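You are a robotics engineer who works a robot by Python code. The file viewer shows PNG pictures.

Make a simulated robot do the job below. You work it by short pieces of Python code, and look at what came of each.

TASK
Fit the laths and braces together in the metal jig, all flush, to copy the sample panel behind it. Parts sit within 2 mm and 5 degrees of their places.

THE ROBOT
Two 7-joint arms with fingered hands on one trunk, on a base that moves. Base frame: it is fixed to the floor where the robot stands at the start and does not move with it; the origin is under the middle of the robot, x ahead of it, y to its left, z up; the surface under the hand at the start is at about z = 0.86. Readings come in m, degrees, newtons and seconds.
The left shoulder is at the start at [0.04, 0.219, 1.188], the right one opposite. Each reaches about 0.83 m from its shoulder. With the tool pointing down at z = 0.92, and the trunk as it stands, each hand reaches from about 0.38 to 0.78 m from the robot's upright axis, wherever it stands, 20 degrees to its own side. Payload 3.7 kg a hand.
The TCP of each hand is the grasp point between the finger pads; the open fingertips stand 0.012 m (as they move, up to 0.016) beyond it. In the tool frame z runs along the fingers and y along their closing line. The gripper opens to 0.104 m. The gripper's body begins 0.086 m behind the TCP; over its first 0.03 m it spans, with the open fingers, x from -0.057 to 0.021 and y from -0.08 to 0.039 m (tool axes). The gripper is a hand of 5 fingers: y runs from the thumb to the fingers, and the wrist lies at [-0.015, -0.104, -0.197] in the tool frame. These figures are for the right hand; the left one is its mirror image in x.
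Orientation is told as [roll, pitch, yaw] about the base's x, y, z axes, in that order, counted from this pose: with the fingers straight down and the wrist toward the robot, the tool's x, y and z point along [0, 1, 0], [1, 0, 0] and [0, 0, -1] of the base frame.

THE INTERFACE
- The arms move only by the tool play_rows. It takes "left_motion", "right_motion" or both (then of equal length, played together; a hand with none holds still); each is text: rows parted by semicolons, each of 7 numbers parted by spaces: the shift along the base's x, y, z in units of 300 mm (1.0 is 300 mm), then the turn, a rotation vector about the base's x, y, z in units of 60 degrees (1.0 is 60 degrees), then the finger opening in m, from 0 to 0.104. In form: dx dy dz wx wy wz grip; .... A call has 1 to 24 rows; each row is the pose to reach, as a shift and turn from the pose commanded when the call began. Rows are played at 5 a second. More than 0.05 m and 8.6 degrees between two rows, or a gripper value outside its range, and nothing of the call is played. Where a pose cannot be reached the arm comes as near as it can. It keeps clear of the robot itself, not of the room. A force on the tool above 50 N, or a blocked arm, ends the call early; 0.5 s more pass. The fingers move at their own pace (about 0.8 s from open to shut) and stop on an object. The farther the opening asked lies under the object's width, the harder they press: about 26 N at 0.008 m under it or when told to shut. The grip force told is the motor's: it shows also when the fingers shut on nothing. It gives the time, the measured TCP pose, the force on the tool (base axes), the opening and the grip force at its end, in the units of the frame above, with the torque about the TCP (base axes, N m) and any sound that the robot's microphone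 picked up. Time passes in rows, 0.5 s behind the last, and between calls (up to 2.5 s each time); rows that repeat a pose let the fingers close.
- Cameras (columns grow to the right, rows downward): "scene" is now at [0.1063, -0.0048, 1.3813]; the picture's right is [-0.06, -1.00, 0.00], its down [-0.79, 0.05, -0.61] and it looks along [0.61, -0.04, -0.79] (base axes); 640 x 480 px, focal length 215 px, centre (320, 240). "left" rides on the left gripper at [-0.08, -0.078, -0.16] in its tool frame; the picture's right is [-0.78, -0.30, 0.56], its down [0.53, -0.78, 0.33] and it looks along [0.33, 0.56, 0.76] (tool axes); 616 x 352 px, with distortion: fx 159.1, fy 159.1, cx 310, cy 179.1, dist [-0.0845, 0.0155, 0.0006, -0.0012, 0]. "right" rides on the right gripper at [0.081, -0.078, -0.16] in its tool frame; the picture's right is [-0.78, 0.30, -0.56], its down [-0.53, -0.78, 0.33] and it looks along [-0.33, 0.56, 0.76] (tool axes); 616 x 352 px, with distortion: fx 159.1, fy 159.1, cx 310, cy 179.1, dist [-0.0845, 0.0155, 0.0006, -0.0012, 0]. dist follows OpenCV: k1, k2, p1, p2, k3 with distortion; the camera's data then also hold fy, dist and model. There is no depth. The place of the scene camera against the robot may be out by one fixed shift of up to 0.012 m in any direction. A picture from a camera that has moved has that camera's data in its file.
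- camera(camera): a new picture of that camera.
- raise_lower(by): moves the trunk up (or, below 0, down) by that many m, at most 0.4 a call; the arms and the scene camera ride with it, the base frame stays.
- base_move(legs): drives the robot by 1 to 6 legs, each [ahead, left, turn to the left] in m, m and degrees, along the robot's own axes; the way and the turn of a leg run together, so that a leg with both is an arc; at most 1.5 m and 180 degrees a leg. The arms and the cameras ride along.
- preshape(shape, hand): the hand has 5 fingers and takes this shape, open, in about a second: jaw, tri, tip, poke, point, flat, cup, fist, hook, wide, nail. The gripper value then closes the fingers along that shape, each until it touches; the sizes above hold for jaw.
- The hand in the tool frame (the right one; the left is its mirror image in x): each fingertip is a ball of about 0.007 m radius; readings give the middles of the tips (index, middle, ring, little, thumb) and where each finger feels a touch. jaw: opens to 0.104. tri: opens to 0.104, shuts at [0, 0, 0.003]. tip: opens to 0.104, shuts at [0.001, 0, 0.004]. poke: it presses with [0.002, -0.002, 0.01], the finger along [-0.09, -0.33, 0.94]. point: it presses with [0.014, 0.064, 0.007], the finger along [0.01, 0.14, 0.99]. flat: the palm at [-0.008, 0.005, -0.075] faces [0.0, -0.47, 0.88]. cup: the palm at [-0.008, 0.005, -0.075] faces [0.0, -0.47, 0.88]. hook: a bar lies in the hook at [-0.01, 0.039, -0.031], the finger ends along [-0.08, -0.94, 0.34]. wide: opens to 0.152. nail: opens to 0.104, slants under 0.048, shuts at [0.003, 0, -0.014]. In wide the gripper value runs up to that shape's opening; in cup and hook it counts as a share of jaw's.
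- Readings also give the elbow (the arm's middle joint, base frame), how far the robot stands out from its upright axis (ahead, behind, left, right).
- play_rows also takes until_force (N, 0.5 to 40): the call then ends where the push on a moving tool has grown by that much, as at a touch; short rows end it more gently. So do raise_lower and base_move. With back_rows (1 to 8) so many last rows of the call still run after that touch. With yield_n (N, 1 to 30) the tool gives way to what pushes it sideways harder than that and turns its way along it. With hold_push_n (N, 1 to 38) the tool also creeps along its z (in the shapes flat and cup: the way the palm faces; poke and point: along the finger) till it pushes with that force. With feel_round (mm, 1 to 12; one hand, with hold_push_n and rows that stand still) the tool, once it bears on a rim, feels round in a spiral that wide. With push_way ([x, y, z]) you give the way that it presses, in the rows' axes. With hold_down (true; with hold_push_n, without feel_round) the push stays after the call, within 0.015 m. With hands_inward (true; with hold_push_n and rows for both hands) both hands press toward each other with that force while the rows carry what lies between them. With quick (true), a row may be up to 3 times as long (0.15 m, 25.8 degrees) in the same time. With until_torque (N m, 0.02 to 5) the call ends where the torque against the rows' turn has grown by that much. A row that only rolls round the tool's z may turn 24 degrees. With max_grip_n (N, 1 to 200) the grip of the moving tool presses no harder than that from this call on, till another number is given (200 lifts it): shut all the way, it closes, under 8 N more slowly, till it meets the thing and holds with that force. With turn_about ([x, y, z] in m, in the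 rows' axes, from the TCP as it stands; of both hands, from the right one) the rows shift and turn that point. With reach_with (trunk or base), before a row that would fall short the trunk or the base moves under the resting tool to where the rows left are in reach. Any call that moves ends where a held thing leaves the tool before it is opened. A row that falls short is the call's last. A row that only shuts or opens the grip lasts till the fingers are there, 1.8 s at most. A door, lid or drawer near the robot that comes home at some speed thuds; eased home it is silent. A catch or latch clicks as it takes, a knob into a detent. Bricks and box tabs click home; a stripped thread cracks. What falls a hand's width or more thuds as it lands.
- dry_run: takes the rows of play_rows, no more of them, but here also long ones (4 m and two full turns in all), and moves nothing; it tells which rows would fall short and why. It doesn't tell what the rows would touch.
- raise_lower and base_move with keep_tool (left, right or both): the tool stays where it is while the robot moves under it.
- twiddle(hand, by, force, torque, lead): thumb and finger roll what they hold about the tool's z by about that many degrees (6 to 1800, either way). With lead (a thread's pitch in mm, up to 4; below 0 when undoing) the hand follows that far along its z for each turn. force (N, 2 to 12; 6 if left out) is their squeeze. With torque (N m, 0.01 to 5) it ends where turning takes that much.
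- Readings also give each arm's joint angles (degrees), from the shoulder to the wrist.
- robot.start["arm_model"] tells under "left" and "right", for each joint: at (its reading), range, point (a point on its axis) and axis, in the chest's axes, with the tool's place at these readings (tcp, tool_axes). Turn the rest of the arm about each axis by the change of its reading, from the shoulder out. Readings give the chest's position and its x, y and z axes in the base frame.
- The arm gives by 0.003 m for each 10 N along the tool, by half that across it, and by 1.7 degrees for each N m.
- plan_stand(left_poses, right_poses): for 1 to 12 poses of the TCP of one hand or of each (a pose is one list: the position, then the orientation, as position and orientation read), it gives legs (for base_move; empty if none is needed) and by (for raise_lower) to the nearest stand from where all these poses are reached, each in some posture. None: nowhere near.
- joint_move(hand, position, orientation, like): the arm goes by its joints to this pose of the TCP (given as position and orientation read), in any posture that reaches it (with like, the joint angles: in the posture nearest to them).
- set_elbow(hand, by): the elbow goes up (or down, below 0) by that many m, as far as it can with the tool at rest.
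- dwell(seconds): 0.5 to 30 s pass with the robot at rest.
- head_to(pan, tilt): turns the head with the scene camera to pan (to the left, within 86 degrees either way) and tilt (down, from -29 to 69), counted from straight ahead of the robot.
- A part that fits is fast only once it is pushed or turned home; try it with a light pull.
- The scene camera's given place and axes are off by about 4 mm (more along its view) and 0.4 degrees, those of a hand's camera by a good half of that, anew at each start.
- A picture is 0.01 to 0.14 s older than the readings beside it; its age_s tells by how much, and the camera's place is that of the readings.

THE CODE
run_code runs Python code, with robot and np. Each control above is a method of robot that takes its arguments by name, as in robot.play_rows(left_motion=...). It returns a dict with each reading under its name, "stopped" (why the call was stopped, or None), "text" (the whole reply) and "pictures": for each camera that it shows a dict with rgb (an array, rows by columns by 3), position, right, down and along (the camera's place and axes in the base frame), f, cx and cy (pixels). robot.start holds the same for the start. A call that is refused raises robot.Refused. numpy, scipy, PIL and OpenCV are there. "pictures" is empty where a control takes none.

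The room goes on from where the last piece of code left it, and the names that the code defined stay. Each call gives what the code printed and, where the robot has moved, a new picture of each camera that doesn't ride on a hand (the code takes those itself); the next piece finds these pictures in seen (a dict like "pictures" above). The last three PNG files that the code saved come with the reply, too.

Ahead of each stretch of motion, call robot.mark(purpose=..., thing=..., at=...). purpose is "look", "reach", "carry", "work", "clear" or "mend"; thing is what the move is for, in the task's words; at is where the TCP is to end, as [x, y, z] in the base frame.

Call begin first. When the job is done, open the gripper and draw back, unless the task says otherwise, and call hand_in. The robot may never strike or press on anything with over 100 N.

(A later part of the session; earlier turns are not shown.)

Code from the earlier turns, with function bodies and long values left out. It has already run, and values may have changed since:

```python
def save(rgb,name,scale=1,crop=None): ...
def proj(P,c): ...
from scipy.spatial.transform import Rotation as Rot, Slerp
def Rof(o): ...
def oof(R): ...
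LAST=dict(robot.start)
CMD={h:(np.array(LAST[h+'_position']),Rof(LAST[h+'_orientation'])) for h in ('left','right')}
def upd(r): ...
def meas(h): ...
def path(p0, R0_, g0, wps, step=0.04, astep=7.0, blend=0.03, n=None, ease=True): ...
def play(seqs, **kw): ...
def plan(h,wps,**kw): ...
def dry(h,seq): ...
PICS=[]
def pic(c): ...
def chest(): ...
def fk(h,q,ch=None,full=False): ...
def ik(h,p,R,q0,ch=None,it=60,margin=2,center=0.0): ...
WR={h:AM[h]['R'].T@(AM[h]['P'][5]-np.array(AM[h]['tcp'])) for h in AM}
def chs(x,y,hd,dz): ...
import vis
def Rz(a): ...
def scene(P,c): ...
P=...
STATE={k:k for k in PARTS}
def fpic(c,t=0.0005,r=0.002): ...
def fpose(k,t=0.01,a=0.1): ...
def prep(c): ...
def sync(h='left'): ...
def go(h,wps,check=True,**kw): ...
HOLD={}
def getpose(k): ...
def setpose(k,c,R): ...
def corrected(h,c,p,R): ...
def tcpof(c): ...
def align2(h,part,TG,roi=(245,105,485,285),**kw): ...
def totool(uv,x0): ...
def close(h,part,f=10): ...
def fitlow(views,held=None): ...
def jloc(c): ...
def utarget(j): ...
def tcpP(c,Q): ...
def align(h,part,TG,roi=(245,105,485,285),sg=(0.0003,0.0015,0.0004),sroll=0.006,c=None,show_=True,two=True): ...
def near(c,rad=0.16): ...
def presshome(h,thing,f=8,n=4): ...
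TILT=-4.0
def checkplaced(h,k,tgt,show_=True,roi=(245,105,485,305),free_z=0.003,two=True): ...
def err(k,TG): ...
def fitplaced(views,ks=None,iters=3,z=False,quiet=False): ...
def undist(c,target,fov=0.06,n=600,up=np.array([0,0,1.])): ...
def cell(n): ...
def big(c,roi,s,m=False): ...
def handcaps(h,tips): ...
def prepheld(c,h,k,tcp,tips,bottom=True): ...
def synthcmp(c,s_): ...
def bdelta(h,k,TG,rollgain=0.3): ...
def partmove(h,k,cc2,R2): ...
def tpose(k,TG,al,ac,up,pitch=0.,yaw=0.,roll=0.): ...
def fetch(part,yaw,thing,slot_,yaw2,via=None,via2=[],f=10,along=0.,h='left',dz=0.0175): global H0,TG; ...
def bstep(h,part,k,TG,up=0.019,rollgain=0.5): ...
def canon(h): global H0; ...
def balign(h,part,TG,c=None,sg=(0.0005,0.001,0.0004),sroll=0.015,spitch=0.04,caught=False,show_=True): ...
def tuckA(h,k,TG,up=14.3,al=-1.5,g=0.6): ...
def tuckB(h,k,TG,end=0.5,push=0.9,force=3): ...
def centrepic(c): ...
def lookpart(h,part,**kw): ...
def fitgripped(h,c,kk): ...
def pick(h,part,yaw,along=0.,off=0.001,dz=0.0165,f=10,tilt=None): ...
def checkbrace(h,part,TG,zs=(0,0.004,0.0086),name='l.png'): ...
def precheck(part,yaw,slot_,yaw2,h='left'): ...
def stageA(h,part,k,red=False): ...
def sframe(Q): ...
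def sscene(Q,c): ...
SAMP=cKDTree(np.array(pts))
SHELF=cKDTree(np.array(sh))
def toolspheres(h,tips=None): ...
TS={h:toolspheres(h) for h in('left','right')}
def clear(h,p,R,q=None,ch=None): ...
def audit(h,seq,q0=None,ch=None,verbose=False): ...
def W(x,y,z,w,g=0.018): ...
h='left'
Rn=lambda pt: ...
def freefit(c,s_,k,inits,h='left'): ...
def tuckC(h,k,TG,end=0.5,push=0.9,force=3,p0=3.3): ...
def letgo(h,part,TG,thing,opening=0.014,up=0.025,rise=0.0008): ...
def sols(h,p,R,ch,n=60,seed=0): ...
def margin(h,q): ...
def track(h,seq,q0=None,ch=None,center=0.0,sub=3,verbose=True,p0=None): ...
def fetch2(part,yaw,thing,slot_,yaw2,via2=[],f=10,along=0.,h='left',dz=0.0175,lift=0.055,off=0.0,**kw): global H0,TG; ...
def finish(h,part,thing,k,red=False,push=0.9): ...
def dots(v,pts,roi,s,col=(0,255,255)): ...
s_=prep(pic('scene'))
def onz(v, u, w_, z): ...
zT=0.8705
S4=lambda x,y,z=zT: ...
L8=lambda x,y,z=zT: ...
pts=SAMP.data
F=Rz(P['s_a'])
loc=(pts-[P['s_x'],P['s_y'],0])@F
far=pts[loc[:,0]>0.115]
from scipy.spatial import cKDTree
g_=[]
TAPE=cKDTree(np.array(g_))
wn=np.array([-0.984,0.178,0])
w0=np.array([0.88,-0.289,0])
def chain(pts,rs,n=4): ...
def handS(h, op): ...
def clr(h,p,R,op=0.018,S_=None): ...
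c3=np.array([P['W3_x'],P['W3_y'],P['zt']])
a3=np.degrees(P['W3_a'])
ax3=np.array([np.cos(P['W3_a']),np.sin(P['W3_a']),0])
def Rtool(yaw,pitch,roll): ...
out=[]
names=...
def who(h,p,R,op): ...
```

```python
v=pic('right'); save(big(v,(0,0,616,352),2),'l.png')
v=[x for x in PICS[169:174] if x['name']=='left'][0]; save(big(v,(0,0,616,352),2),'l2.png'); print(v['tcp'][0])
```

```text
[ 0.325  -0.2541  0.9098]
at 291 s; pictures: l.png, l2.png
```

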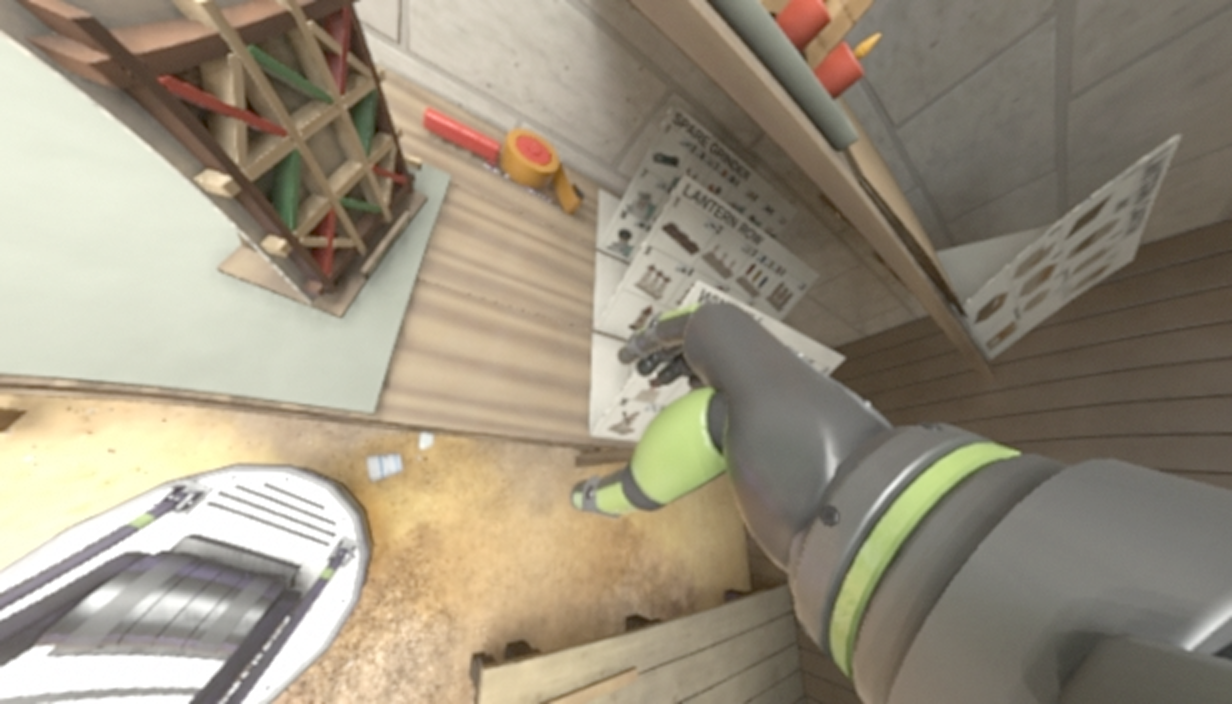

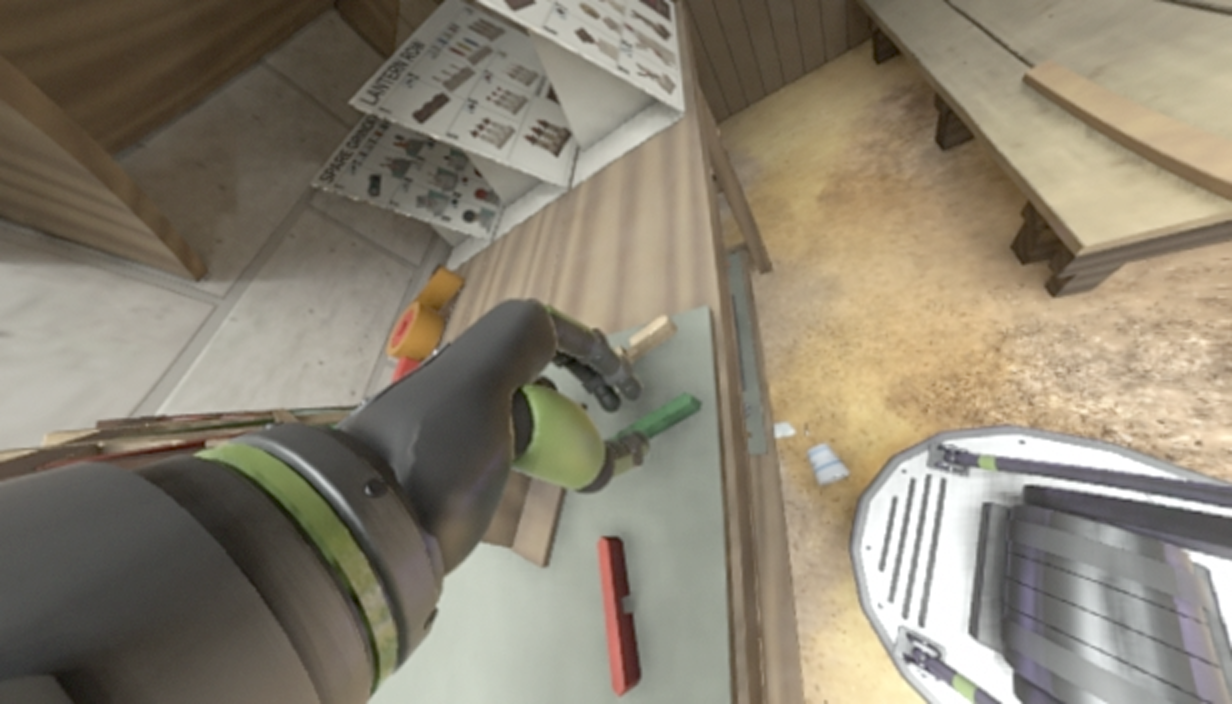

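```python
def fulltrack(h,seq,q0,ch,p0,center=0.05,verbose=True):
    q=np.array(q0,float); pp,RR=p0; mn=9
    for p,R,g in seq:
        for t in np.linspace(0,1,3)[1:]:
            q,e=ik(h,pp+(p-pp)*t,Rot.from_rotvec(Rot.from_matrix(R@RR.T).as_rotvec()*t).as_matrix()@RR,q,ch,center=center)
        pp,RR=p,R; el=fk(h,q,ch,True)[2][3]; d=clr(h,p,R,max(g,0.018)); a=clear(h,p,R,q,ch)[2]
        if verbose: print(p.round(3),oof(R).round(),'%.3f'%g,q.round(),'elbow',el.round(2),(d*1000).round(),round(a*1000),'%.3f'%e)
    return q
R3=Rtool(a3,-3,-6); p3=c3-ax3*0.009+[0,0,0.0138]
print(p3,oof(R3),who('left',p3,R3,0.104),who('left',p3+[0,0,0.021],R3,0.104))
chN=chs(0.022,-0.05,-52,0); ch=chest()
pA=np.array([0.45,0.215,0.96]); RA=Rof([0,TILT,-128]); qA=fulltrack(h,plan(h,[(pA,RA,0.04)]),LAST['left_joint angles'],ch,CMD[h],verbose=False)
pB,RB=fk(h,qA,chN); print(pB,oof(RB))
seq=path(pB,RB,0.04,[(np.array([0.66,-0.09,0.935]),Rtool(-105,-3,-4),0.09),(p3-ax3*0.09+[0.004,0,0.026],R3,0.104),(p3+[0,0,0.021],R3,0.104),(p3,R3,0.104)],blend=[0.04,0.03,0.001])
q=fulltrack(h,seq,qA,chN,(pB,RB))
```

```text
[ 0.67512231 -0.3063485   0.88626919] [ -6.00817389  -2.98355077 -95.13471905] {'thumb': 19, 'index': 33, 'middle': 49, 'ring': 63, 'little': 75, 'palm': 27, 'neck': 35, 'wrist': 40, 'cam': 26, 'camarm': 36} {'thumb': 27, 'index': 33, 'middle': 49, 'ring': 62, 'little': 74, 'palm': 25, 'neck': 30, 'wrist': 35, 'cam': 19, 'camarm': 29}
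[0.52733373 0.03167222 0.96183732] [ 2.24553406e-02 -3.95499905e+00 -1.49995864e+02]
[0.538 0.022 0.96 ] [  -0.   -4. -146.] 0.044 [  79.  101.  -88.   98.  131.  -88. -101.] elbow [0.44 0.28 1.2 ] [185. 234. 398. 393.  74.] 255 0.000
[0.557 0.004 0.956] [  -1.   -4. -140.] 0.051 [ 77.  98. -87.  94. 132. -84. -97.] elbow [0.45 0.27 1.2 ] [170. 219. 370. 365.  70.] 255 0.000
[ 0.577 -0.014  0.952] [  -2.   -4. -133.] 0.059 [ 75.  95. -85.  91. 133. -81. -93.] elbow [0.46 0.26 1.19] [161. 204. 344. 338.  66.] 254 0.000
[ 0.596 -0.031  0.948] [  -2.   -4. -127.] 0.066 [ 73.  92. -83.  87. 133. -77. -88.] elbow [0.47 0.25 1.19] [153. 191. 318. 312.  62.] 249 0.000
[ 0.615 -0.049  0.944] [  -3.   -4. -120.] 0.073 [ 71.  90. -81.  84. 132. -74. -83.] elbow [0.48 0.23 1.18] [140. 179. 293. 287.  58.] 243 0.000
[ 0.635 -0.067  0.94 ] [  -3.   -3. -113.] 0.080 [ 68.  87. -78.  80. 131. -71. -77.] elbow [0.49 0.22 1.18] [125. 167. 264. 263.  54.] 236 0.000
[ 0.654 -0.092  0.935] [  -4.   -3. -107.] 0.088 [ 65.  83. -74.  77. 129. -68. -71.] elbow [0.5  0.2  1.17] [101. 154. 226. 226.  49.] 221 0.000
[ 0.668 -0.126  0.929] [  -5.   -3. -102.] 0.094 [ 63.  77. -69.  73. 124. -66. -64.] elbow [0.51 0.18 1.15] [ 70. 142. 185. 185.  42.] 195 0.000
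[ 0.676 -0.162  0.922] [ -5.  -3. -99.] 0.098 [ 61.  71. -65.  69. 119. -66. -59.] elbow [0.52 0.15 1.14] [ 45. 131. 147. 148.  36.] 165 0.000
[ 0.683 -0.198  0.916] [ -6.  -3. -97.] 0.102 [ 61.  64. -61.  64. 114. -66. -55.] elbow [0.52 0.12 1.12] [ 32. 121. 111. 112.  29.] 134 0.000
[ 0.685 -0.236  0.911] [ -6.  -3. -95.] 0.104 [ 62.  58. -58.  59. 108. -66. -52.] elbow [0.52 0.08 1.11] [ 35. 114.  84.  85.  25.] 100 0.000
[ 0.68  -0.273  0.909] [ -6.  -3. -95.] 0.104 [ 63.  52. -56.  55. 104. -67. -50.] elbow [0.52 0.05 1.1 ] [ 29. 113.  75.  64.  23.] 65 0.000
[ 0.675 -0.306  0.903] [ -6.  -3. -95.] 0.104 [ 64.  46. -55.  50. 100. -67. -50.] elbow [0.52 0.02 1.1 ] [ 20. 111.  61.  49.  17.] 34 0.000
[ 0.675 -0.306  0.886] [ -6.  -3. -95.] 0.104 [ 62.  44. -53.  48.  99. -66. -52.] elbow [0.52 0.01 1.09] [ 19. 111.  51.  41.  -0.] 37 0.000
at 291 s; pictures: none, as the robot has not moved
```

```python
R3=Rtool(a3,-2,-6); p3=c3-ax3*0.009+[0,0,0.0155]
chN=chs(0.012,-0.05,-51,0); q,e=ik(h,p3,R3,[62,44,-53,48,99,-66,-52],chN); print(q.round(),e,clear(h,p3,R3,q,chN).round(3),who('left',p3+[0,0,0.02],R3,0.104))
assert e<1e-3 and q[3]>30
robot.mark(purpose='reach',thing='wood brace',at=p3.round(4).tolist())
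p0,R0=CMD[h]
r=go(h,[(p0+[0,0,0.012],R0,0.02),(np.array([0.445,0.225,0.962]),Rof([0,TILT,-124]),0.04)],blend=0.01)
r=upd(robot.base_move(legs=[[0,0,-21]])); print(r['stopped'],r['robot x, y, heading'],r['left_position'],r['left_orientation'],r['right_position'],r['right_elbow'])
```

```text
[ 66.  40. -54.  40.  98. -69. -55.] 5.331026795269589e-05 [0.023 0.041 0.031 0.157 1.081] {'thumb': 28, 'index': 33, 'middle': 50, 'ring': 62, 'little': 74, 'palm': 25, 'neck': 29, 'wrist': 32, 'cam': 16, 'camarm': 26}
t 292.6 stop None left [0.4452, 0.2265, 0.9604] [0.0, -4.2, -124.1] F [0.0, -0.6, -0.1] T [0.0, -0.01, -0.01] w 0.0392 gf 0.0 q [109.6, 107.2, -110.4, 101.1, 124.9, -95.5, -97.3] {}
None [0.0094, -0.0532, -50.7] [0.5159, 0.0526, 0.9607] [0.1, -4.2, -145.0] [0.0427, -0.52, 1.1719] [-0.2707, -0.5061, 1.2033]
at 294 s; pictures: scene
```

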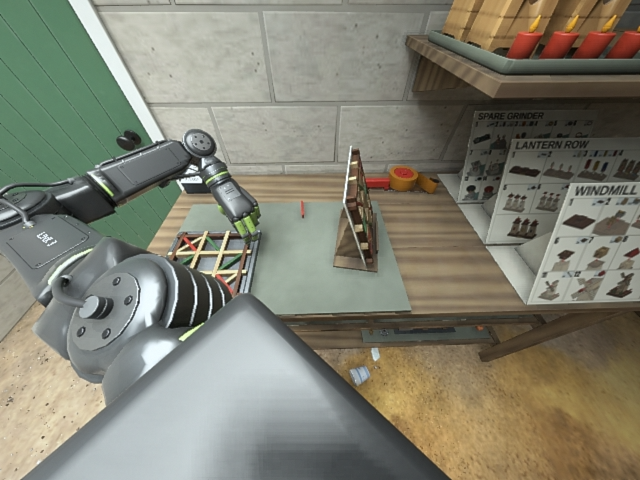

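```python
sync('left'); sync('right')
c=prep(pic('left')); s_=prep(pic('scene')); foc={v for v in c['state'].values() if '@j' in v}
for v in(c,s_):
    vis.fit([v],P,scene,fpic(v,0.003,0.004),iters=7,extra=[2,1.5,1,0.5,0],focus=foc|{'R2'},gain=1.2,verbose=False)
    print(v['name'],round(v['last']['cost']),v.get('id'),[k_ for k_ in fpic(v,0.003,0.004)],[round(P[k_]*1000,1) for k_ in fpic(v,0.003,0.004)])
save(vis.overlay(c,P,scene,(100,60,500,352),3),'l.png'); save(vis.overlay(s_,P,scene,(160,170,400,310),5),'l2.png')
```

```text
left 94 231 ['pic231_0', 'pic231_1', 'pic231_2', 'pic231_3', 'pic231_4', 'pic231_5'] [-2.2, 0.6, 0.1, -2.0, 1.8, -0.7]
scene 78 232 ['pic232_0', 'pic232_1', 'pic232_2', 'pic232_3', 'pic232_4', 'pic232_5'] [-3.4, -0.9, 0.5, -0.5, 0.3, 2.3]
at 294 s; pictures: l.png, l2.png
```

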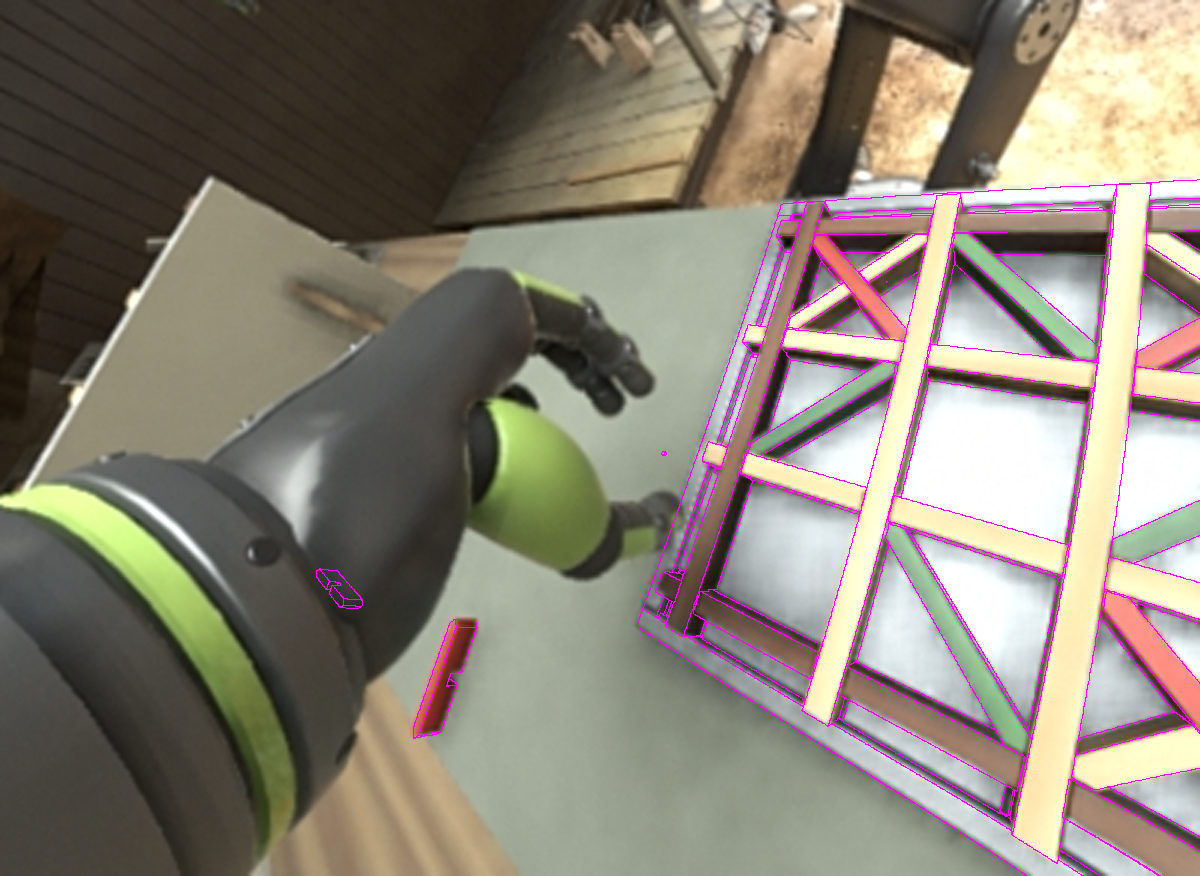

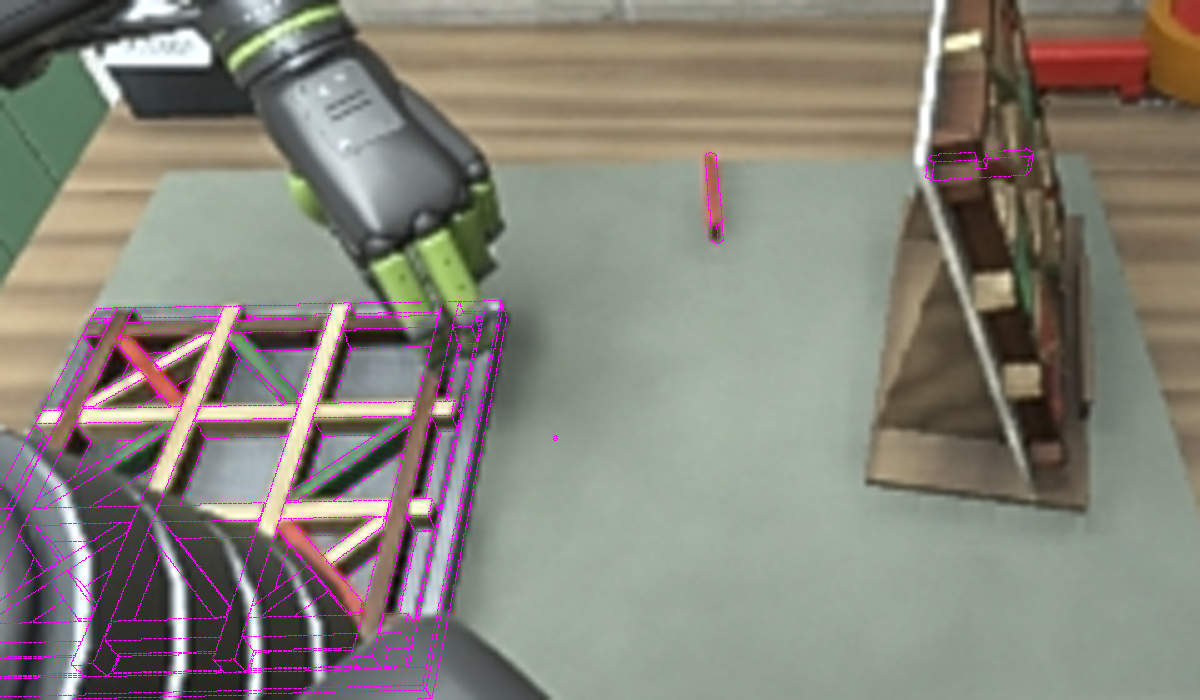

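```python
R3=Rtool(a3,-3,-6); p3=c3-ax3*0.010+[0,0,0.0158]; R3h=Rtool(a3,-8,-6); bias=np.array([0.002,0,0])
pS=p3-ax3*0.07+[0.003,0,0.024]+bias
seq=plan(h,[(np.array([0.66,-0.085,0.935]),Rtool(-106,-5,-4),0.09),(pS,R3h,0.104)],blend=0.05)
rest=path(pS,R3h,0.104,[(p3+bias+[0,0,0.0125],R3h,0.104),(p3+bias,R3,0.104)],blend=0.002,step=0.015)
q=fulltrack(h,seq+rest,LAST['left_joint angles'],chest(),CMD[h]); t=dry(h,seq+rest); print(t[:200]); assert 'every row' in t
robot.mark(purpose='reach',thing='wood brace',at=p3.round(4).tolist())
r=play({h:seq}); print(np.array(LAST['left_fingertips']),LAST['left_elbow'])
c=lookpart(h,'W3'); save(vis.overlay(c,P,scene,(130,20,430,260),4),'l.png')
```

```text
[0.529 0.04  0.958] [  -0.   -4. -141.] 0.045 [  99.  103. -105.   98.  128.  -90.  -97.] elbow [0.42 0.3  1.17] [198. 252. 416. 411.  73.] 265 0.000
[0.553 0.017 0.954] [  -1.   -5. -135.] 0.053 [  93.   99. -101.   93.  131.  -85.  -94.] elbow [0.43 0.28 1.18] [179. 231. 382. 377.  68.] 265 0.000
[ 0.577 -0.005  0.95 ] [  -2.   -5. -128.] 0.061 [ 87.  95. -97.  89. 133. -80. -91.] elbow [0.45 0.27 1.18] [168. 212. 350. 345.  63.] 265 0.000
[ 0.601 -0.028  0.946] [  -2.   -5. -122.] 0.069 [ 82.  91. -93.  84. 134. -76. -87.] elbow [0.46 0.25 1.18] [156. 194. 319. 313.  58.] 260 0.000
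[ 0.624 -0.051  0.941] [  -3.   -5. -115.] 0.078 [ 77.  87. -88.  79. 134. -73. -82.] elbow [0.47 0.23 1.18] [139. 176. 285. 283.  54.] 250 0.000
[ 0.647 -0.078  0.936] [  -4.   -5. -109.] 0.086 [ 72.  82. -82.  74. 133. -70. -77.] elbow [0.49 0.21 1.17] [114. 159. 244. 243.  48.] 235 0.000
[ 0.663 -0.111  0.931] [  -4.   -6. -104.] 0.092 [ 68.  77. -75.  69. 130. -68. -71.] elbow [0.5  0.18 1.16] [ 84. 145. 203. 203.  42.] 213 0.000
[ 0.671 -0.147  0.926] [  -5.   -6. -101.] 0.096 [ 64.  71. -68.  66. 125. -67. -66.] elbow [0.5  0.16 1.14] [ 53. 136. 165. 166.  36.] 185 0.000
[ 0.678 -0.183  0.92 ] [ -5.  -7. -98.] 0.099 [ 62.  65. -63.  62. 120. -66. -62.] elbow [0.51 0.13 1.12] [ 38. 127. 130. 131.  30.] 157 0.000
[ 0.684 -0.219  0.915] [ -6.  -8. -96.] 0.102 [ 61.  59. -58.  57. 115. -66. -59.] elbow [0.51 0.1  1.11] [ 39. 119.  97.  98.  23.] 128 0.000
[ 0.687 -0.236  0.912] [ -6.  -8. -95.] 0.104 [ 60.  55. -54.  54. 111. -67. -58.] elbow [0.51 0.08 1.1 ] [ 37. 115.  84.  85.  21.] 115 0.000
[ 0.686 -0.243  0.911] [ -6.  -8. -95.] 0.104 [ 59.  53. -50.  53. 108. -68. -57.] elbow [0.51 0.08 1.1 ] [ 34. 115.  80.  82.  19.] 108 0.000
[ 0.684 -0.257  0.909] [ -6.  -8. -95.] 0.104 [ 59.  51. -48.  52. 104. -68. -56.] elbow [0.51 0.06 1.09] [ 32. 114.  76.  77.  17.] 95 0.000
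[ 0.682 -0.27   0.907] [ -6.  -8. -95.] 0.104 [ 59.  48. -46.  50. 102. -69. -56.] elbow [0.51 0.05 1.09] [ 31. 113.  74.  67.  15.] 82 0.000
[ 0.68  -0.284  0.904] [ -6.  -8. -95.] 0.104 [ 60.  46. -44.  48.  99. -69. -56.] elbow [0.5  0.04 1.08] [ 30. 113.  70.  58.  13.] 70 0.000
[ 0.678 -0.297  0.902] [ -6.  -8. -95.] 0.104 [ 60.  43. -43.  46.  97. -69. -56.] elbow [0.5  0.02 1.08] [ 26. 112.  63.  51.  10.] 57 0.000
[ 0.677 -0.305  0.895] [ -6.  -5. -95.] 0.104 [ 62.  40. -44.  43.  94. -70. -56.] elbow [0.5  0.01 1.08] [ 21. 111.  55.  45.   5.] 43 0.000
[ 0.677 -0.305  0.888] [ -6.  -3. -95.] 0.104 [ 63.  39. -44.  40.  92. -71. -55.] elbow [ 0.5  -0.    1.08] [ 21. 109.  51.  40.   2.] 36 0.000
every row is in reach
left fingertips at the last pose, as now bent (base frame): [[0.665, -0.331, 0.887], [0.682, -0.334, 0.885], [0.708, -0.298, 0.94], [0.72, -0.297, 0.945], [0.679, -0.277, 0.884]]
t 296.9 stop None left [0.6893, -0.2361, 0.913] [-6.0, -7.8, -94.5] F [-0.6, 0.2, 0.1] T [0.0, 0.0, -0.02] w 0.0982 gf 0.1 q [84.7, 59.1, -101.6, 55.6, 142.1, -54.7, -66.6] {}
[[-0.0089  0.0575  0.003 ]
 [ 0.0094  0.0588  0.0038]
 [ 0.0243 -0.0068 -0.0546]
 [ 0.0365 -0.0086 -0.0609]
 [-0.0003 -0.0599  0.0021]] [0.5206, 0.0822, 1.1657]
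('W3', 0.676, -0.316, -93.42) moved [ 1.75 -0.67  2.02]
at 297 s; pictures: scene, l.png
```

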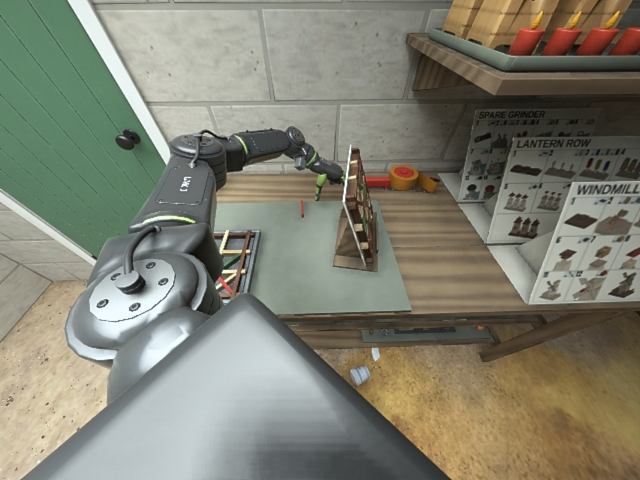

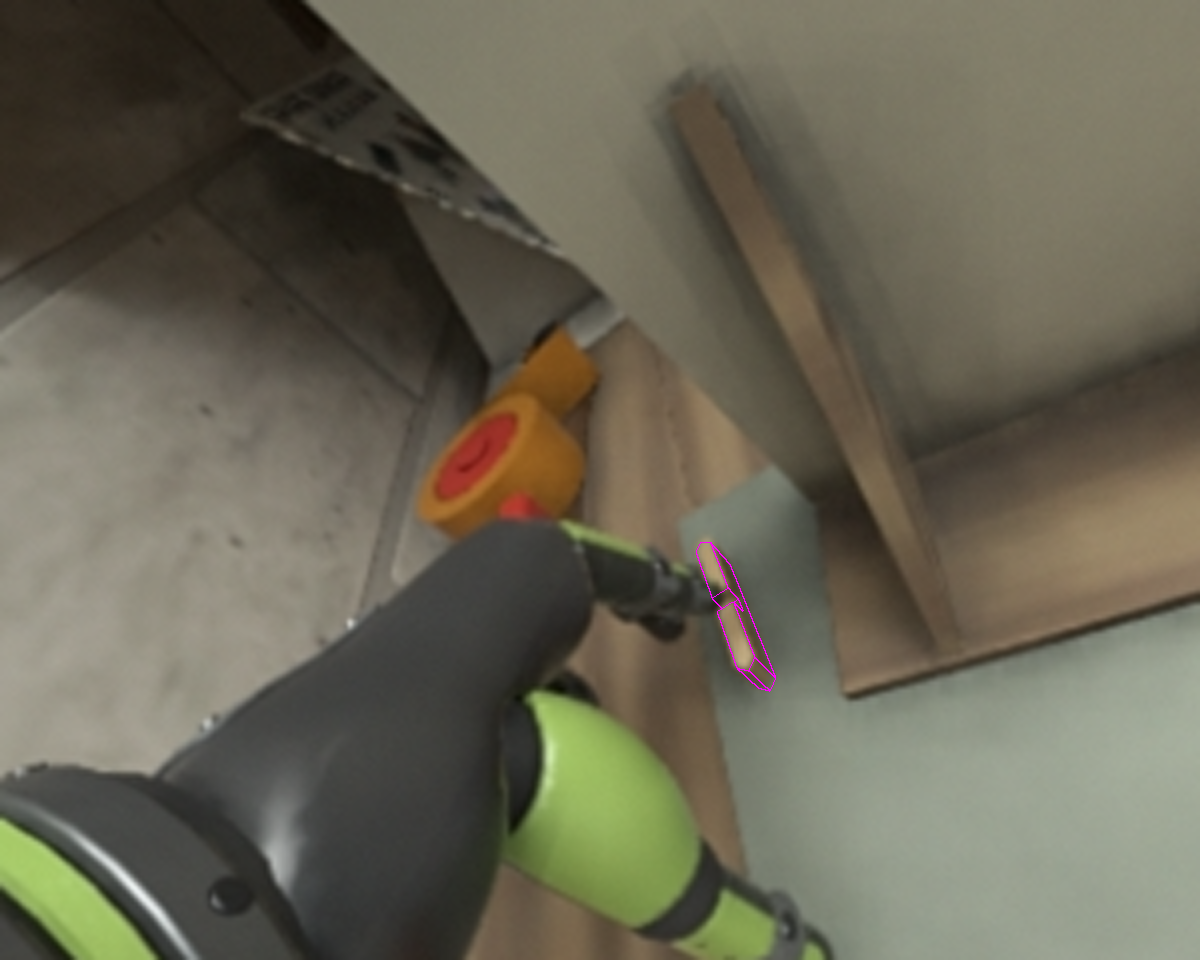

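```python
save(dots(c,SAMP.data+[0.002,0,0],(100,0,616,260),2),'l.png')
c3=np.array([P['W3_x'],P['W3_y'],P['zt']]); a3=np.degrees(P['W3_a']); ax3=np.array([np.cos(P['W3_a']),np.sin(P['W3_a']),0])
print((CMD[h][0]-tcpof(c)[0]).round(4))
for pt,z in((-8,0.0283),(-3,0.0158)):
    R=Rtool(a3,pt,-6); p=c3-ax3*0.010+[0,0,z]; print(who(h,p-[0.002,0,0],R,0.104),(p+np.array(LAST['left_fingertips'])[[0,1,4]]@R.T).round(4).tolist())
print(c3+ax3*0.039,c3-ax3*0.039)
```

```text
code159:8: RuntimeWarning: invalid value encountered in cast
  im=big(v,roi,s).copy(); uv=proj(pts,vis.fixed(v,P)); uv=((uv-np.array(roi[:2])+0.5)*s).round().astype(int)
[-0.0019  0.     -0.    ]
{'thumb': 18, 'index': 32, 'middle': 48, 'ring': 62, 'little': 74, 'palm': 26, 'neck': 36, 'wrist': 49, 'cam': 34, 'camarm': 44} [[0.6649, -0.3628, 0.9067], [0.6829, -0.3652, 0.9042], [0.6788, -0.247, 0.8904]]
{'thumb': 17, 'index': 33, 'middle': 49, 'ring': 63, 'little': 75, 'palm': 26, 'neck': 34, 'wrist': 37, 'cam': 23, 'camarm': 33} [[0.6643, -0.3629, 0.8892], [0.6823, -0.3654, 0.8866], [0.6793, -0.2463, 0.8831]]
[ 0.67368492 -0.35490778  0.87246919] [ 0.67834391 -0.27704704  0.87246919]
at 297 s; pictures: l.png
```

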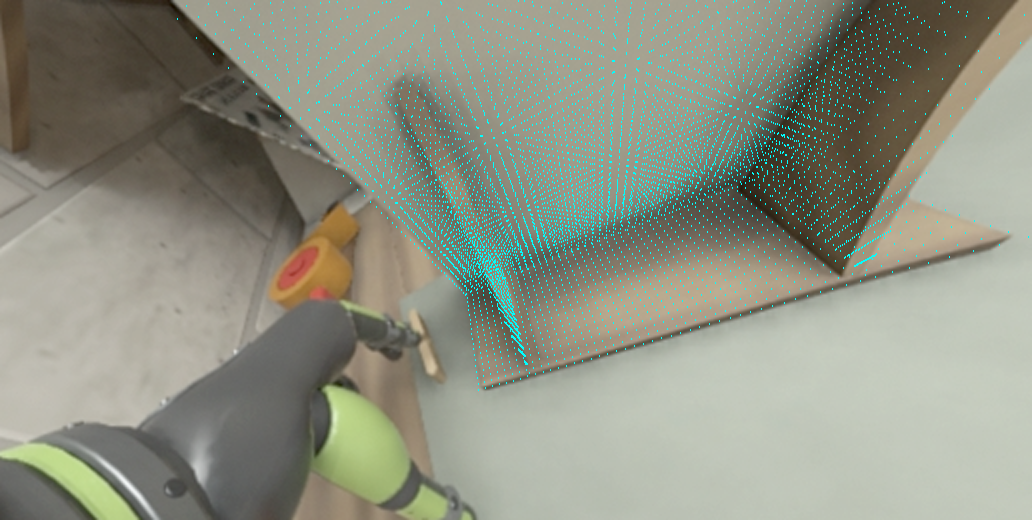

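```python
R3h=Rtool(a3,-7,-4.5); ph=c3-ax3*0.009+[0,0,0.0275]
pc,Rc=corrected(h,c,ph,R3h)
seq=plan(h,[(pc,Rc,0.104)],step=0.02); print(len(seq),who(h,ph-[0.002,0,0],R3h,0.104)); t=dry(h,seq); assert 'every row' in t
r=play({h:seq}); tp=np.array(LAST['left_fingertips']); print(tp[[0,1,4]])
c=lookpart(h,'W3'); save(vis.overlay(c,P,scene,(250,130,400,280),7),'l.png')
p,R=tcpof(c); c3=np.array([P['W3_x'],P['W3_y'],P['zt']]); a3=np.degrees(P['W3_a']); ax3=np.array([np.cos(P['W3_a']),np.sin(P['W3_a']),0])
print(((p+tp[[0,1,4]]@R.T-c3)@Rz(P['W3_a'])*1000).round(1))
```

```text
5 {'thumb': 18, 'index': 30, 'middle': 47, 'ring': 61, 'little': 72, 'palm': 23, 'neck': 32, 'wrist': 42, 'cam': 30, 'camarm': 40}
t 298.3 stop None left [0.6756, -0.308, 0.8997] [-4.5, -7.2, -93.0] F [0.4, -0.1, 0.1] T [0.01, 0.01, 0.0] w 0.0982 gf 0.0 q [83.6, 49.7, -101.2, 51.8, 138.6, -48.8, -60.4] {}
[[-0.0089  0.0575  0.003 ]
 [ 0.0094  0.0588  0.0038]
 [-0.0003 -0.0599  0.0021]]
('W3', 0.6744, -0.3162, -94.37) moved [-1.63 -0.2  -0.94]
[[ 49.   -7.6  32.2]
 [ 50.1  10.6  30.1]
 [-67.7  -2.   17.7]]
at 298 s; pictures: scene, l.png
```

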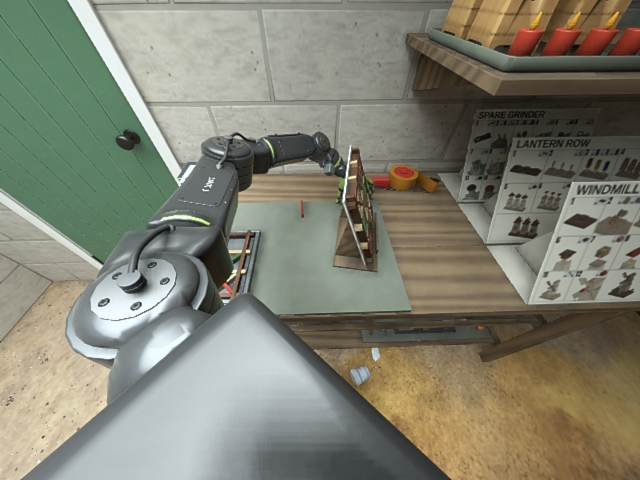

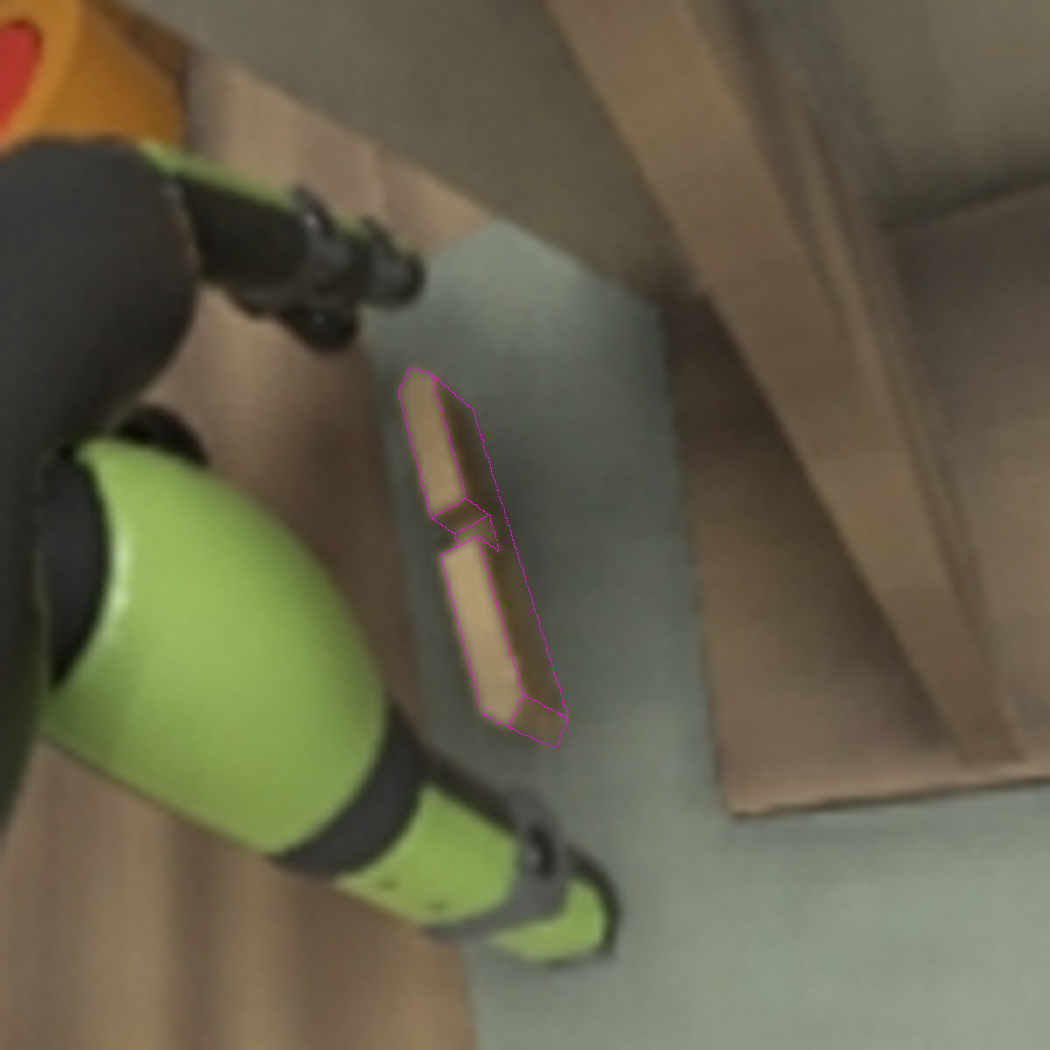

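```python
R3=Rtool(a3-0.3,-2.5,-4); p3=c3-ax3*0.007+[0,0,0.0150]
print(((p3+tp[[0,1,4]]@R3.T-c3)@Rz(P['W3_a'])*1000).round(1),who(h,p3-[0.001,0,0],R3,0.104))
pc,Rc=corrected(h,c,p3,R3); p0,R0=CMD[h]
sl=lambda t: Rot.from_rotvec(Rot.from_matrix(Rc@R0.T).as_rotvec()*t).as_matrix()@R0
seq=[(np.r_[pc[:2],p0[2]+(pc[2]-p0[2])*t],sl(min(1,t*1.2)),0.104) for t in(0.25,0.5,0.75,1)]
r=play({h:seq},until_force=3); assert not r['stopped']
c1=prep(pic(h)); p,R=meas(h); tp=np.array(LAST['left_fingertips']); loc=((p+tp[[0,1,4]]@R.T-c3)@Rz(P['W3_a'])*1000); print(loc.round(1))
assert abs(loc[2,1])<2.2 and abs(loc[0,1]+loc[1,1])<4.4 and loc[:2,2].max()<16.8
p,R=CMD[h]; r=play({h:[(p,R,0.06)]},max_grip_n=4)
print(np.array(LAST['left_fingertips'])[[0,1,4]])
c=prep(pic(h)); save(vis.overlay(c,P,scene,(250,130,400,280),7),'l.png')
```

```text
[[ 50.5  -9.2  15.1]
 [ 52.    9.   13.1]
 [-66.8  -0.3  10.3]] {'thumb': 17, 'index': 30, 'middle': 47, 'ring': 61, 'little': 72, 'palm': 23, 'neck': 28, 'wrist': 30, 'cam': 20, 'camarm': 30}
t 299.6 stop None left [0.6744, -0.3081, 0.8883] [-4.1, -2.4, -94.5] F [0.2, 0.8, -0.4] T [0.02, 0.01, -0.03] w 0.0982 gf 0.1 q [84.0, 46.0, -103.1, 47.5, 136.0, -51.8, -59.3] {}
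[[ 49.5  -9.8  15.9]
 [ 50.9   8.4  13.8]
 [-67.8  -0.9  11.3]]
t 300.7 stop None left [0.6745, -0.3079, 0.8884] [-4.1, -2.4, -94.4] F [-1.0, -0.1, 0.1] T [0.04, -0.05, 0.0] w 0.0653 gf 4.0 q [84.0, 46.1, -103.1, 47.6, 136.0, -51.8, -59.3] {'left_mean force': [0.03, -0.08, 0.11], 'left_touch': [[-0.0034, 0.0427, 0.0028], [0.0046, 0.0419, 0.003], None, None, [0.0007, -0.0312, 0.0031]], 'right_mean force': [0.28, 0.12, 0.04]}
[[-0.0093  0.0431  0.0039]
 [ 0.0099  0.0426  0.0038]
 [-0.0004 -0.0379  0.0036]]
at 301 s; pictures: scene, l.png
```

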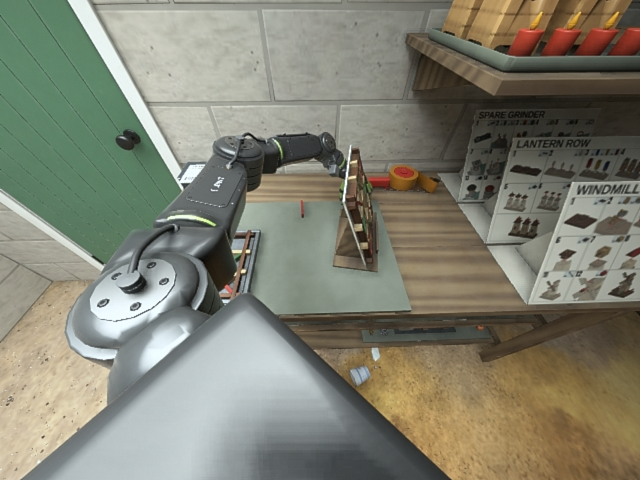

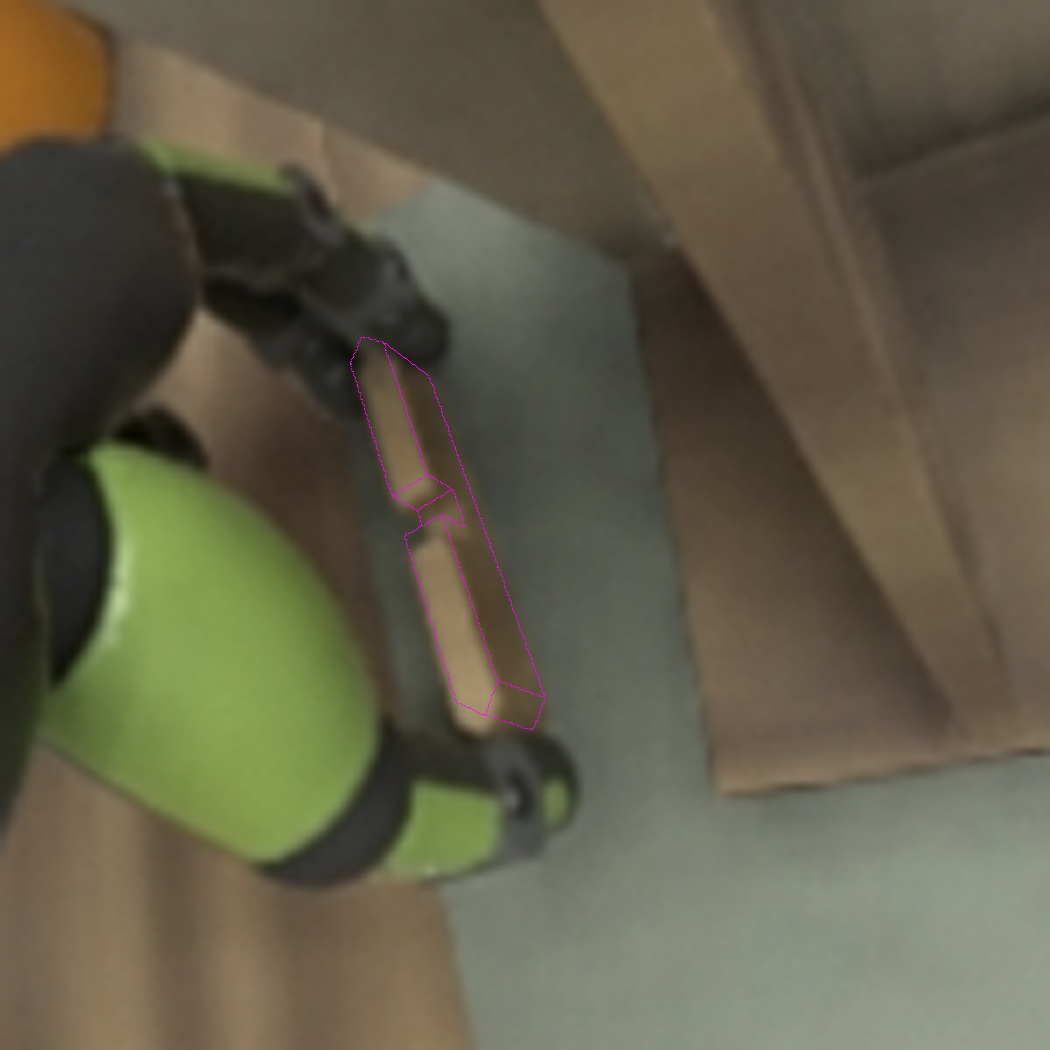

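```python
c=lookpart(h,'W3'); p,R=tcpof(c); cc,RR=getpose('W3'); HOLD[h]=(R.T@(cc-p),R.T@RR); print((HOLD[h][0]*1000).round(1))
p0,R0=CMD[h]; dpsi=-135-np.degrees(P['W3_a']); Rd=Rz(np.radians(dpsi))@R0
cd=np.array([0.565,-0.062,cc[2]]); pd=cd+Rz(np.radians(dpsi))@(p0-cc)
Rm=Rtool(a3,-6,-4)
wps=[(p0+[0,0,0.008]-ax3*0.002,Rtool(a3,-4,-4),0.05),(p0-ax3*0.075+[0.003,0,0.028],Rm,0.05),(np.array([0.645,-0.135,0.925]),Rtool(-110,-4,-4),0.05),(pd+[0,0,0.03],Rd,0.05),(pd+[0,0,0.007],Rd,0.05)]
seq=plan(h,wps,blend=[0.005,0.03,0.03,0.015],step=0.03)
q=fulltrack(h,[(a,b,0.068) for a,b,g in seq],LAST['left_joint angles'],chest(),CMD[h]); t=dry(h,seq); print(t[:100])
for a,b,g in seq:
    ends=np.array([a+b@(HOLD[h][0]+HOLD[h][1]@[s*0.039,0,0]) for s in(-1,1)]); print(ends.round(3).tolist(),round(SAMP.query(ends)[0].min(),3))
```

```text
('W3', 0.6745, -0.313, -95.78) moved [ 0.1   3.15 -1.42]
[0.7 4.7 7.2]
[ 0.676 -0.299  0.898] [ -4.  -4. -94.] 0.068 [ 77.  49. -86.  51. 123. -55. -55.] elbow [0.52 0.03 1.14] [ 19. 122.  62.  52.  11.] 43 0.000
[ 0.679 -0.271  0.905] [ -4.  -5. -94.] 0.068 [ 72.  54. -76.  55. 117. -58. -54.] elbow [0.52 0.06 1.13] [ 27. 124.  77.  68.  18.] 71 0.000
[ 0.681 -0.243  0.912] [ -4.  -6. -94.] 0.068 [ 67.  58. -68.  59. 115. -61. -54.] elbow [0.52 0.09 1.12] [ 31. 126.  89.  88.  25.] 98 0.000
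[ 0.676 -0.216  0.917] [ -4.  -6. -97.] 0.068 [ 63.  62. -62.  63. 114. -64. -57.] elbow [0.51 0.11 1.12] [ 32. 130. 113. 110.  30.] 122 0.000
[ 0.666 -0.189  0.92 ] [  -4.   -5. -101.] 0.068 [ 59.  65. -57.  66. 114. -68. -60.] elbow [0.51 0.13 1.12] [ 28. 136. 141. 139.  33.] 142 0.000
[ 0.656 -0.162  0.922] [  -4.   -5. -105.] 0.068 [ 55.  68. -53.  69. 115. -72. -63.] elbow [0.5  0.15 1.12] [ 38. 142. 170. 168.  36.] 160 0.000
[ 0.643 -0.137  0.924] [  -4.   -4. -110.] 0.068 [ 51.  71. -49.  72. 117. -75. -67.] elbow [0.5  0.17 1.12] [ 57. 150. 200. 196.  37.] 176 0.000
[ 0.625 -0.115  0.923] [  -4.   -4. -116.] 0.068 [ 46.  74. -47.  76. 119. -77. -72.] elbow [0.49 0.18 1.12] [ 77. 161. 226. 220.  37.] 186 0.000
[ 0.604 -0.095  0.921] [  -4.   -3. -122.] 0.068 [ 42.  77. -44.  80. 121. -79. -77.] elbow [0.49 0.2  1.13] [ 89. 174. 251. 245.  35.] 192 0.000
[ 0.584 -0.075  0.919] [  -4.   -3. -129.] 0.068 [ 38.  80. -43.  84. 123. -81. -82.] elbow [0.48 0.21 1.14] [ 99. 188. 276. 272.  34.] 197 0.000
[ 0.568 -0.059  0.908] [  -4.   -2. -134.] 0.068 [ 34.  82. -43.  87. 124. -81. -87.] elbow [0.48 0.22 1.15] [104. 200. 295. 292.  22.] 201 0.000
[ 0.568 -0.059  0.895] [  -4.   -2. -134.] 0.068 [ 31.  81. -42.  86. 124. -80. -88.] elbow [0.48 0.22 1.14] [100. 200. 292. 291.   9.] 201 0.000
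every row is in reach
left fingertips at the last pose, as now bent (base frame): [[0.531, -0.083, 0
[[0.679, -0.265, 0.89], [0.672, -0.343, 0.892]] 0.029
[[0.682, -0.238, 0.897], [0.675, -0.315, 0.9]] 0.037
[[0.684, -0.21, 0.904], [0.676, -0.288, 0.908]] 0.043
[[0.681, -0.183, 0.908], [0.67, -0.26, 0.913]] 0.038
[[0.673, -0.156, 0.911], [0.657, -0.232, 0.915]] 0.042
[[0.666, -0.13, 0.914], [0.643, -0.205, 0.917]] 0.052
[[0.655, -0.106, 0.916], [0.627, -0.178, 0.918]] 0.072
[[0.641, -0.085, 0.915], [0.605, -0.154, 0.917]] 0.086
[[0.624, -0.067, 0.914], [0.58, -0.132, 0.915]] 0.097
[[0.606, -0.049, 0.912], [0.556, -0.109, 0.913]] 0.109
[[0.592, -0.035, 0.901], [0.537, -0.09, 0.901]] 0.117
[[0.592, -0.035, 0.888], [0.537, -0.09, 0.888]] 0.115
at 301 s; pictures: scene
```

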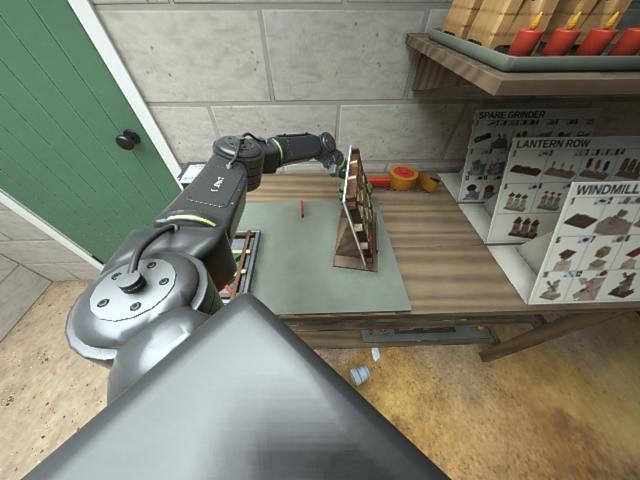

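```python
robot.mark(purpose='carry',thing='wood brace',at=pd.round(4).tolist())
r=play({h:seq}); print(np.array(LAST['left_fingertips'])[[0,1,4]])
c=pic(h); c['id']=len(PICS)-1; k='W3@h%d'%c['id']; STATE['W3']=k; s_=pic('scene'); c['partner']=s_; prep(c); prep(s_)
foc={v for v in c['state'].values() if '@j' in v}|{'R2'}
p,R=c['tcp']; setpose(k,p+R@HOLD[h][0],R@HOLD[h][1])
for v in(c,s_): vis.fit([v],P,scene,fpic(v,0.002,0.003),iters=6,extra=[1.5,1,0.5,0],focus=foc,gain=1.2,verbose=False)
p,R=tcpof(c); setpose(k,p+R@HOLD[h][0],R@HOLD[h][1]); pred=getpose(k)
for v in(c,s_): prepheld(v,h,k,(p,R),c['tips'])
vis.NOISE=20.; vis.fit([c,s_],P,scene,{**fpose(k,0.002,0.04),k+'_z':0.002,k+'_p':0.04,k+'_r':0.2},iters=8,extra=[1,0.6,0.3,0],focus={k},gain=1.1,verbose=False); vis.NOISE=40.
cc,RR=getpose(k); print('vs held',((cc-pred[0])*1000).round(1),Rot.from_matrix(pred[1].T@RR).as_rotvec(degrees=True).round(1),'ypr',Rot.from_matrix(RR).as_euler('ZYX',degrees=True).round(1),'gap',round((cc[2]-P['zt']-P['Hb']/2)*1000,1),round(c['last']['cost']),round(s_['last']['cost']))
uv=proj(cc,vis.fixed(s_,P)).round().astype(int)
save(np.concatenate([vis.overlay(c,P,scene,(275,160,365,260),5),vis.overlay(s_,P,scene,(uv[0]-25,uv[1]-25,uv[0]+25,uv[1]+25),10,col=(255,0,255))],1),'l.png')
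```

```text
t 303.7 stop None left [0.5678, -0.0576, 0.8947] [-3.9, -2.5, -133.5] F [1.2, -0.1, -0.5] T [0.02, 0.01, 0.0] w 0.0499 gf 1.0 q [81.5, 84.0, -99.9, 86.1, 132.0, -73.1, -92.6] {'left_touch': [[-0.0039, 0.0342, 0.0021], [0.0032, 0.0353, 0.0014], None, None, [0.0025, -0.0238, 0.0033]]}
[[-0.0098  0.0331  0.0044]
 [ 0.0081  0.0336  0.0021]
 [ 0.     -0.0311  0.0034]]
vs held [-0.4 -2.7 -1.6] [-1.9 15.8  6.9] ypr [-128.1   15.9   -0.7] gap 5.4 68 74
at 304 s; pictures: scene, l.png
```

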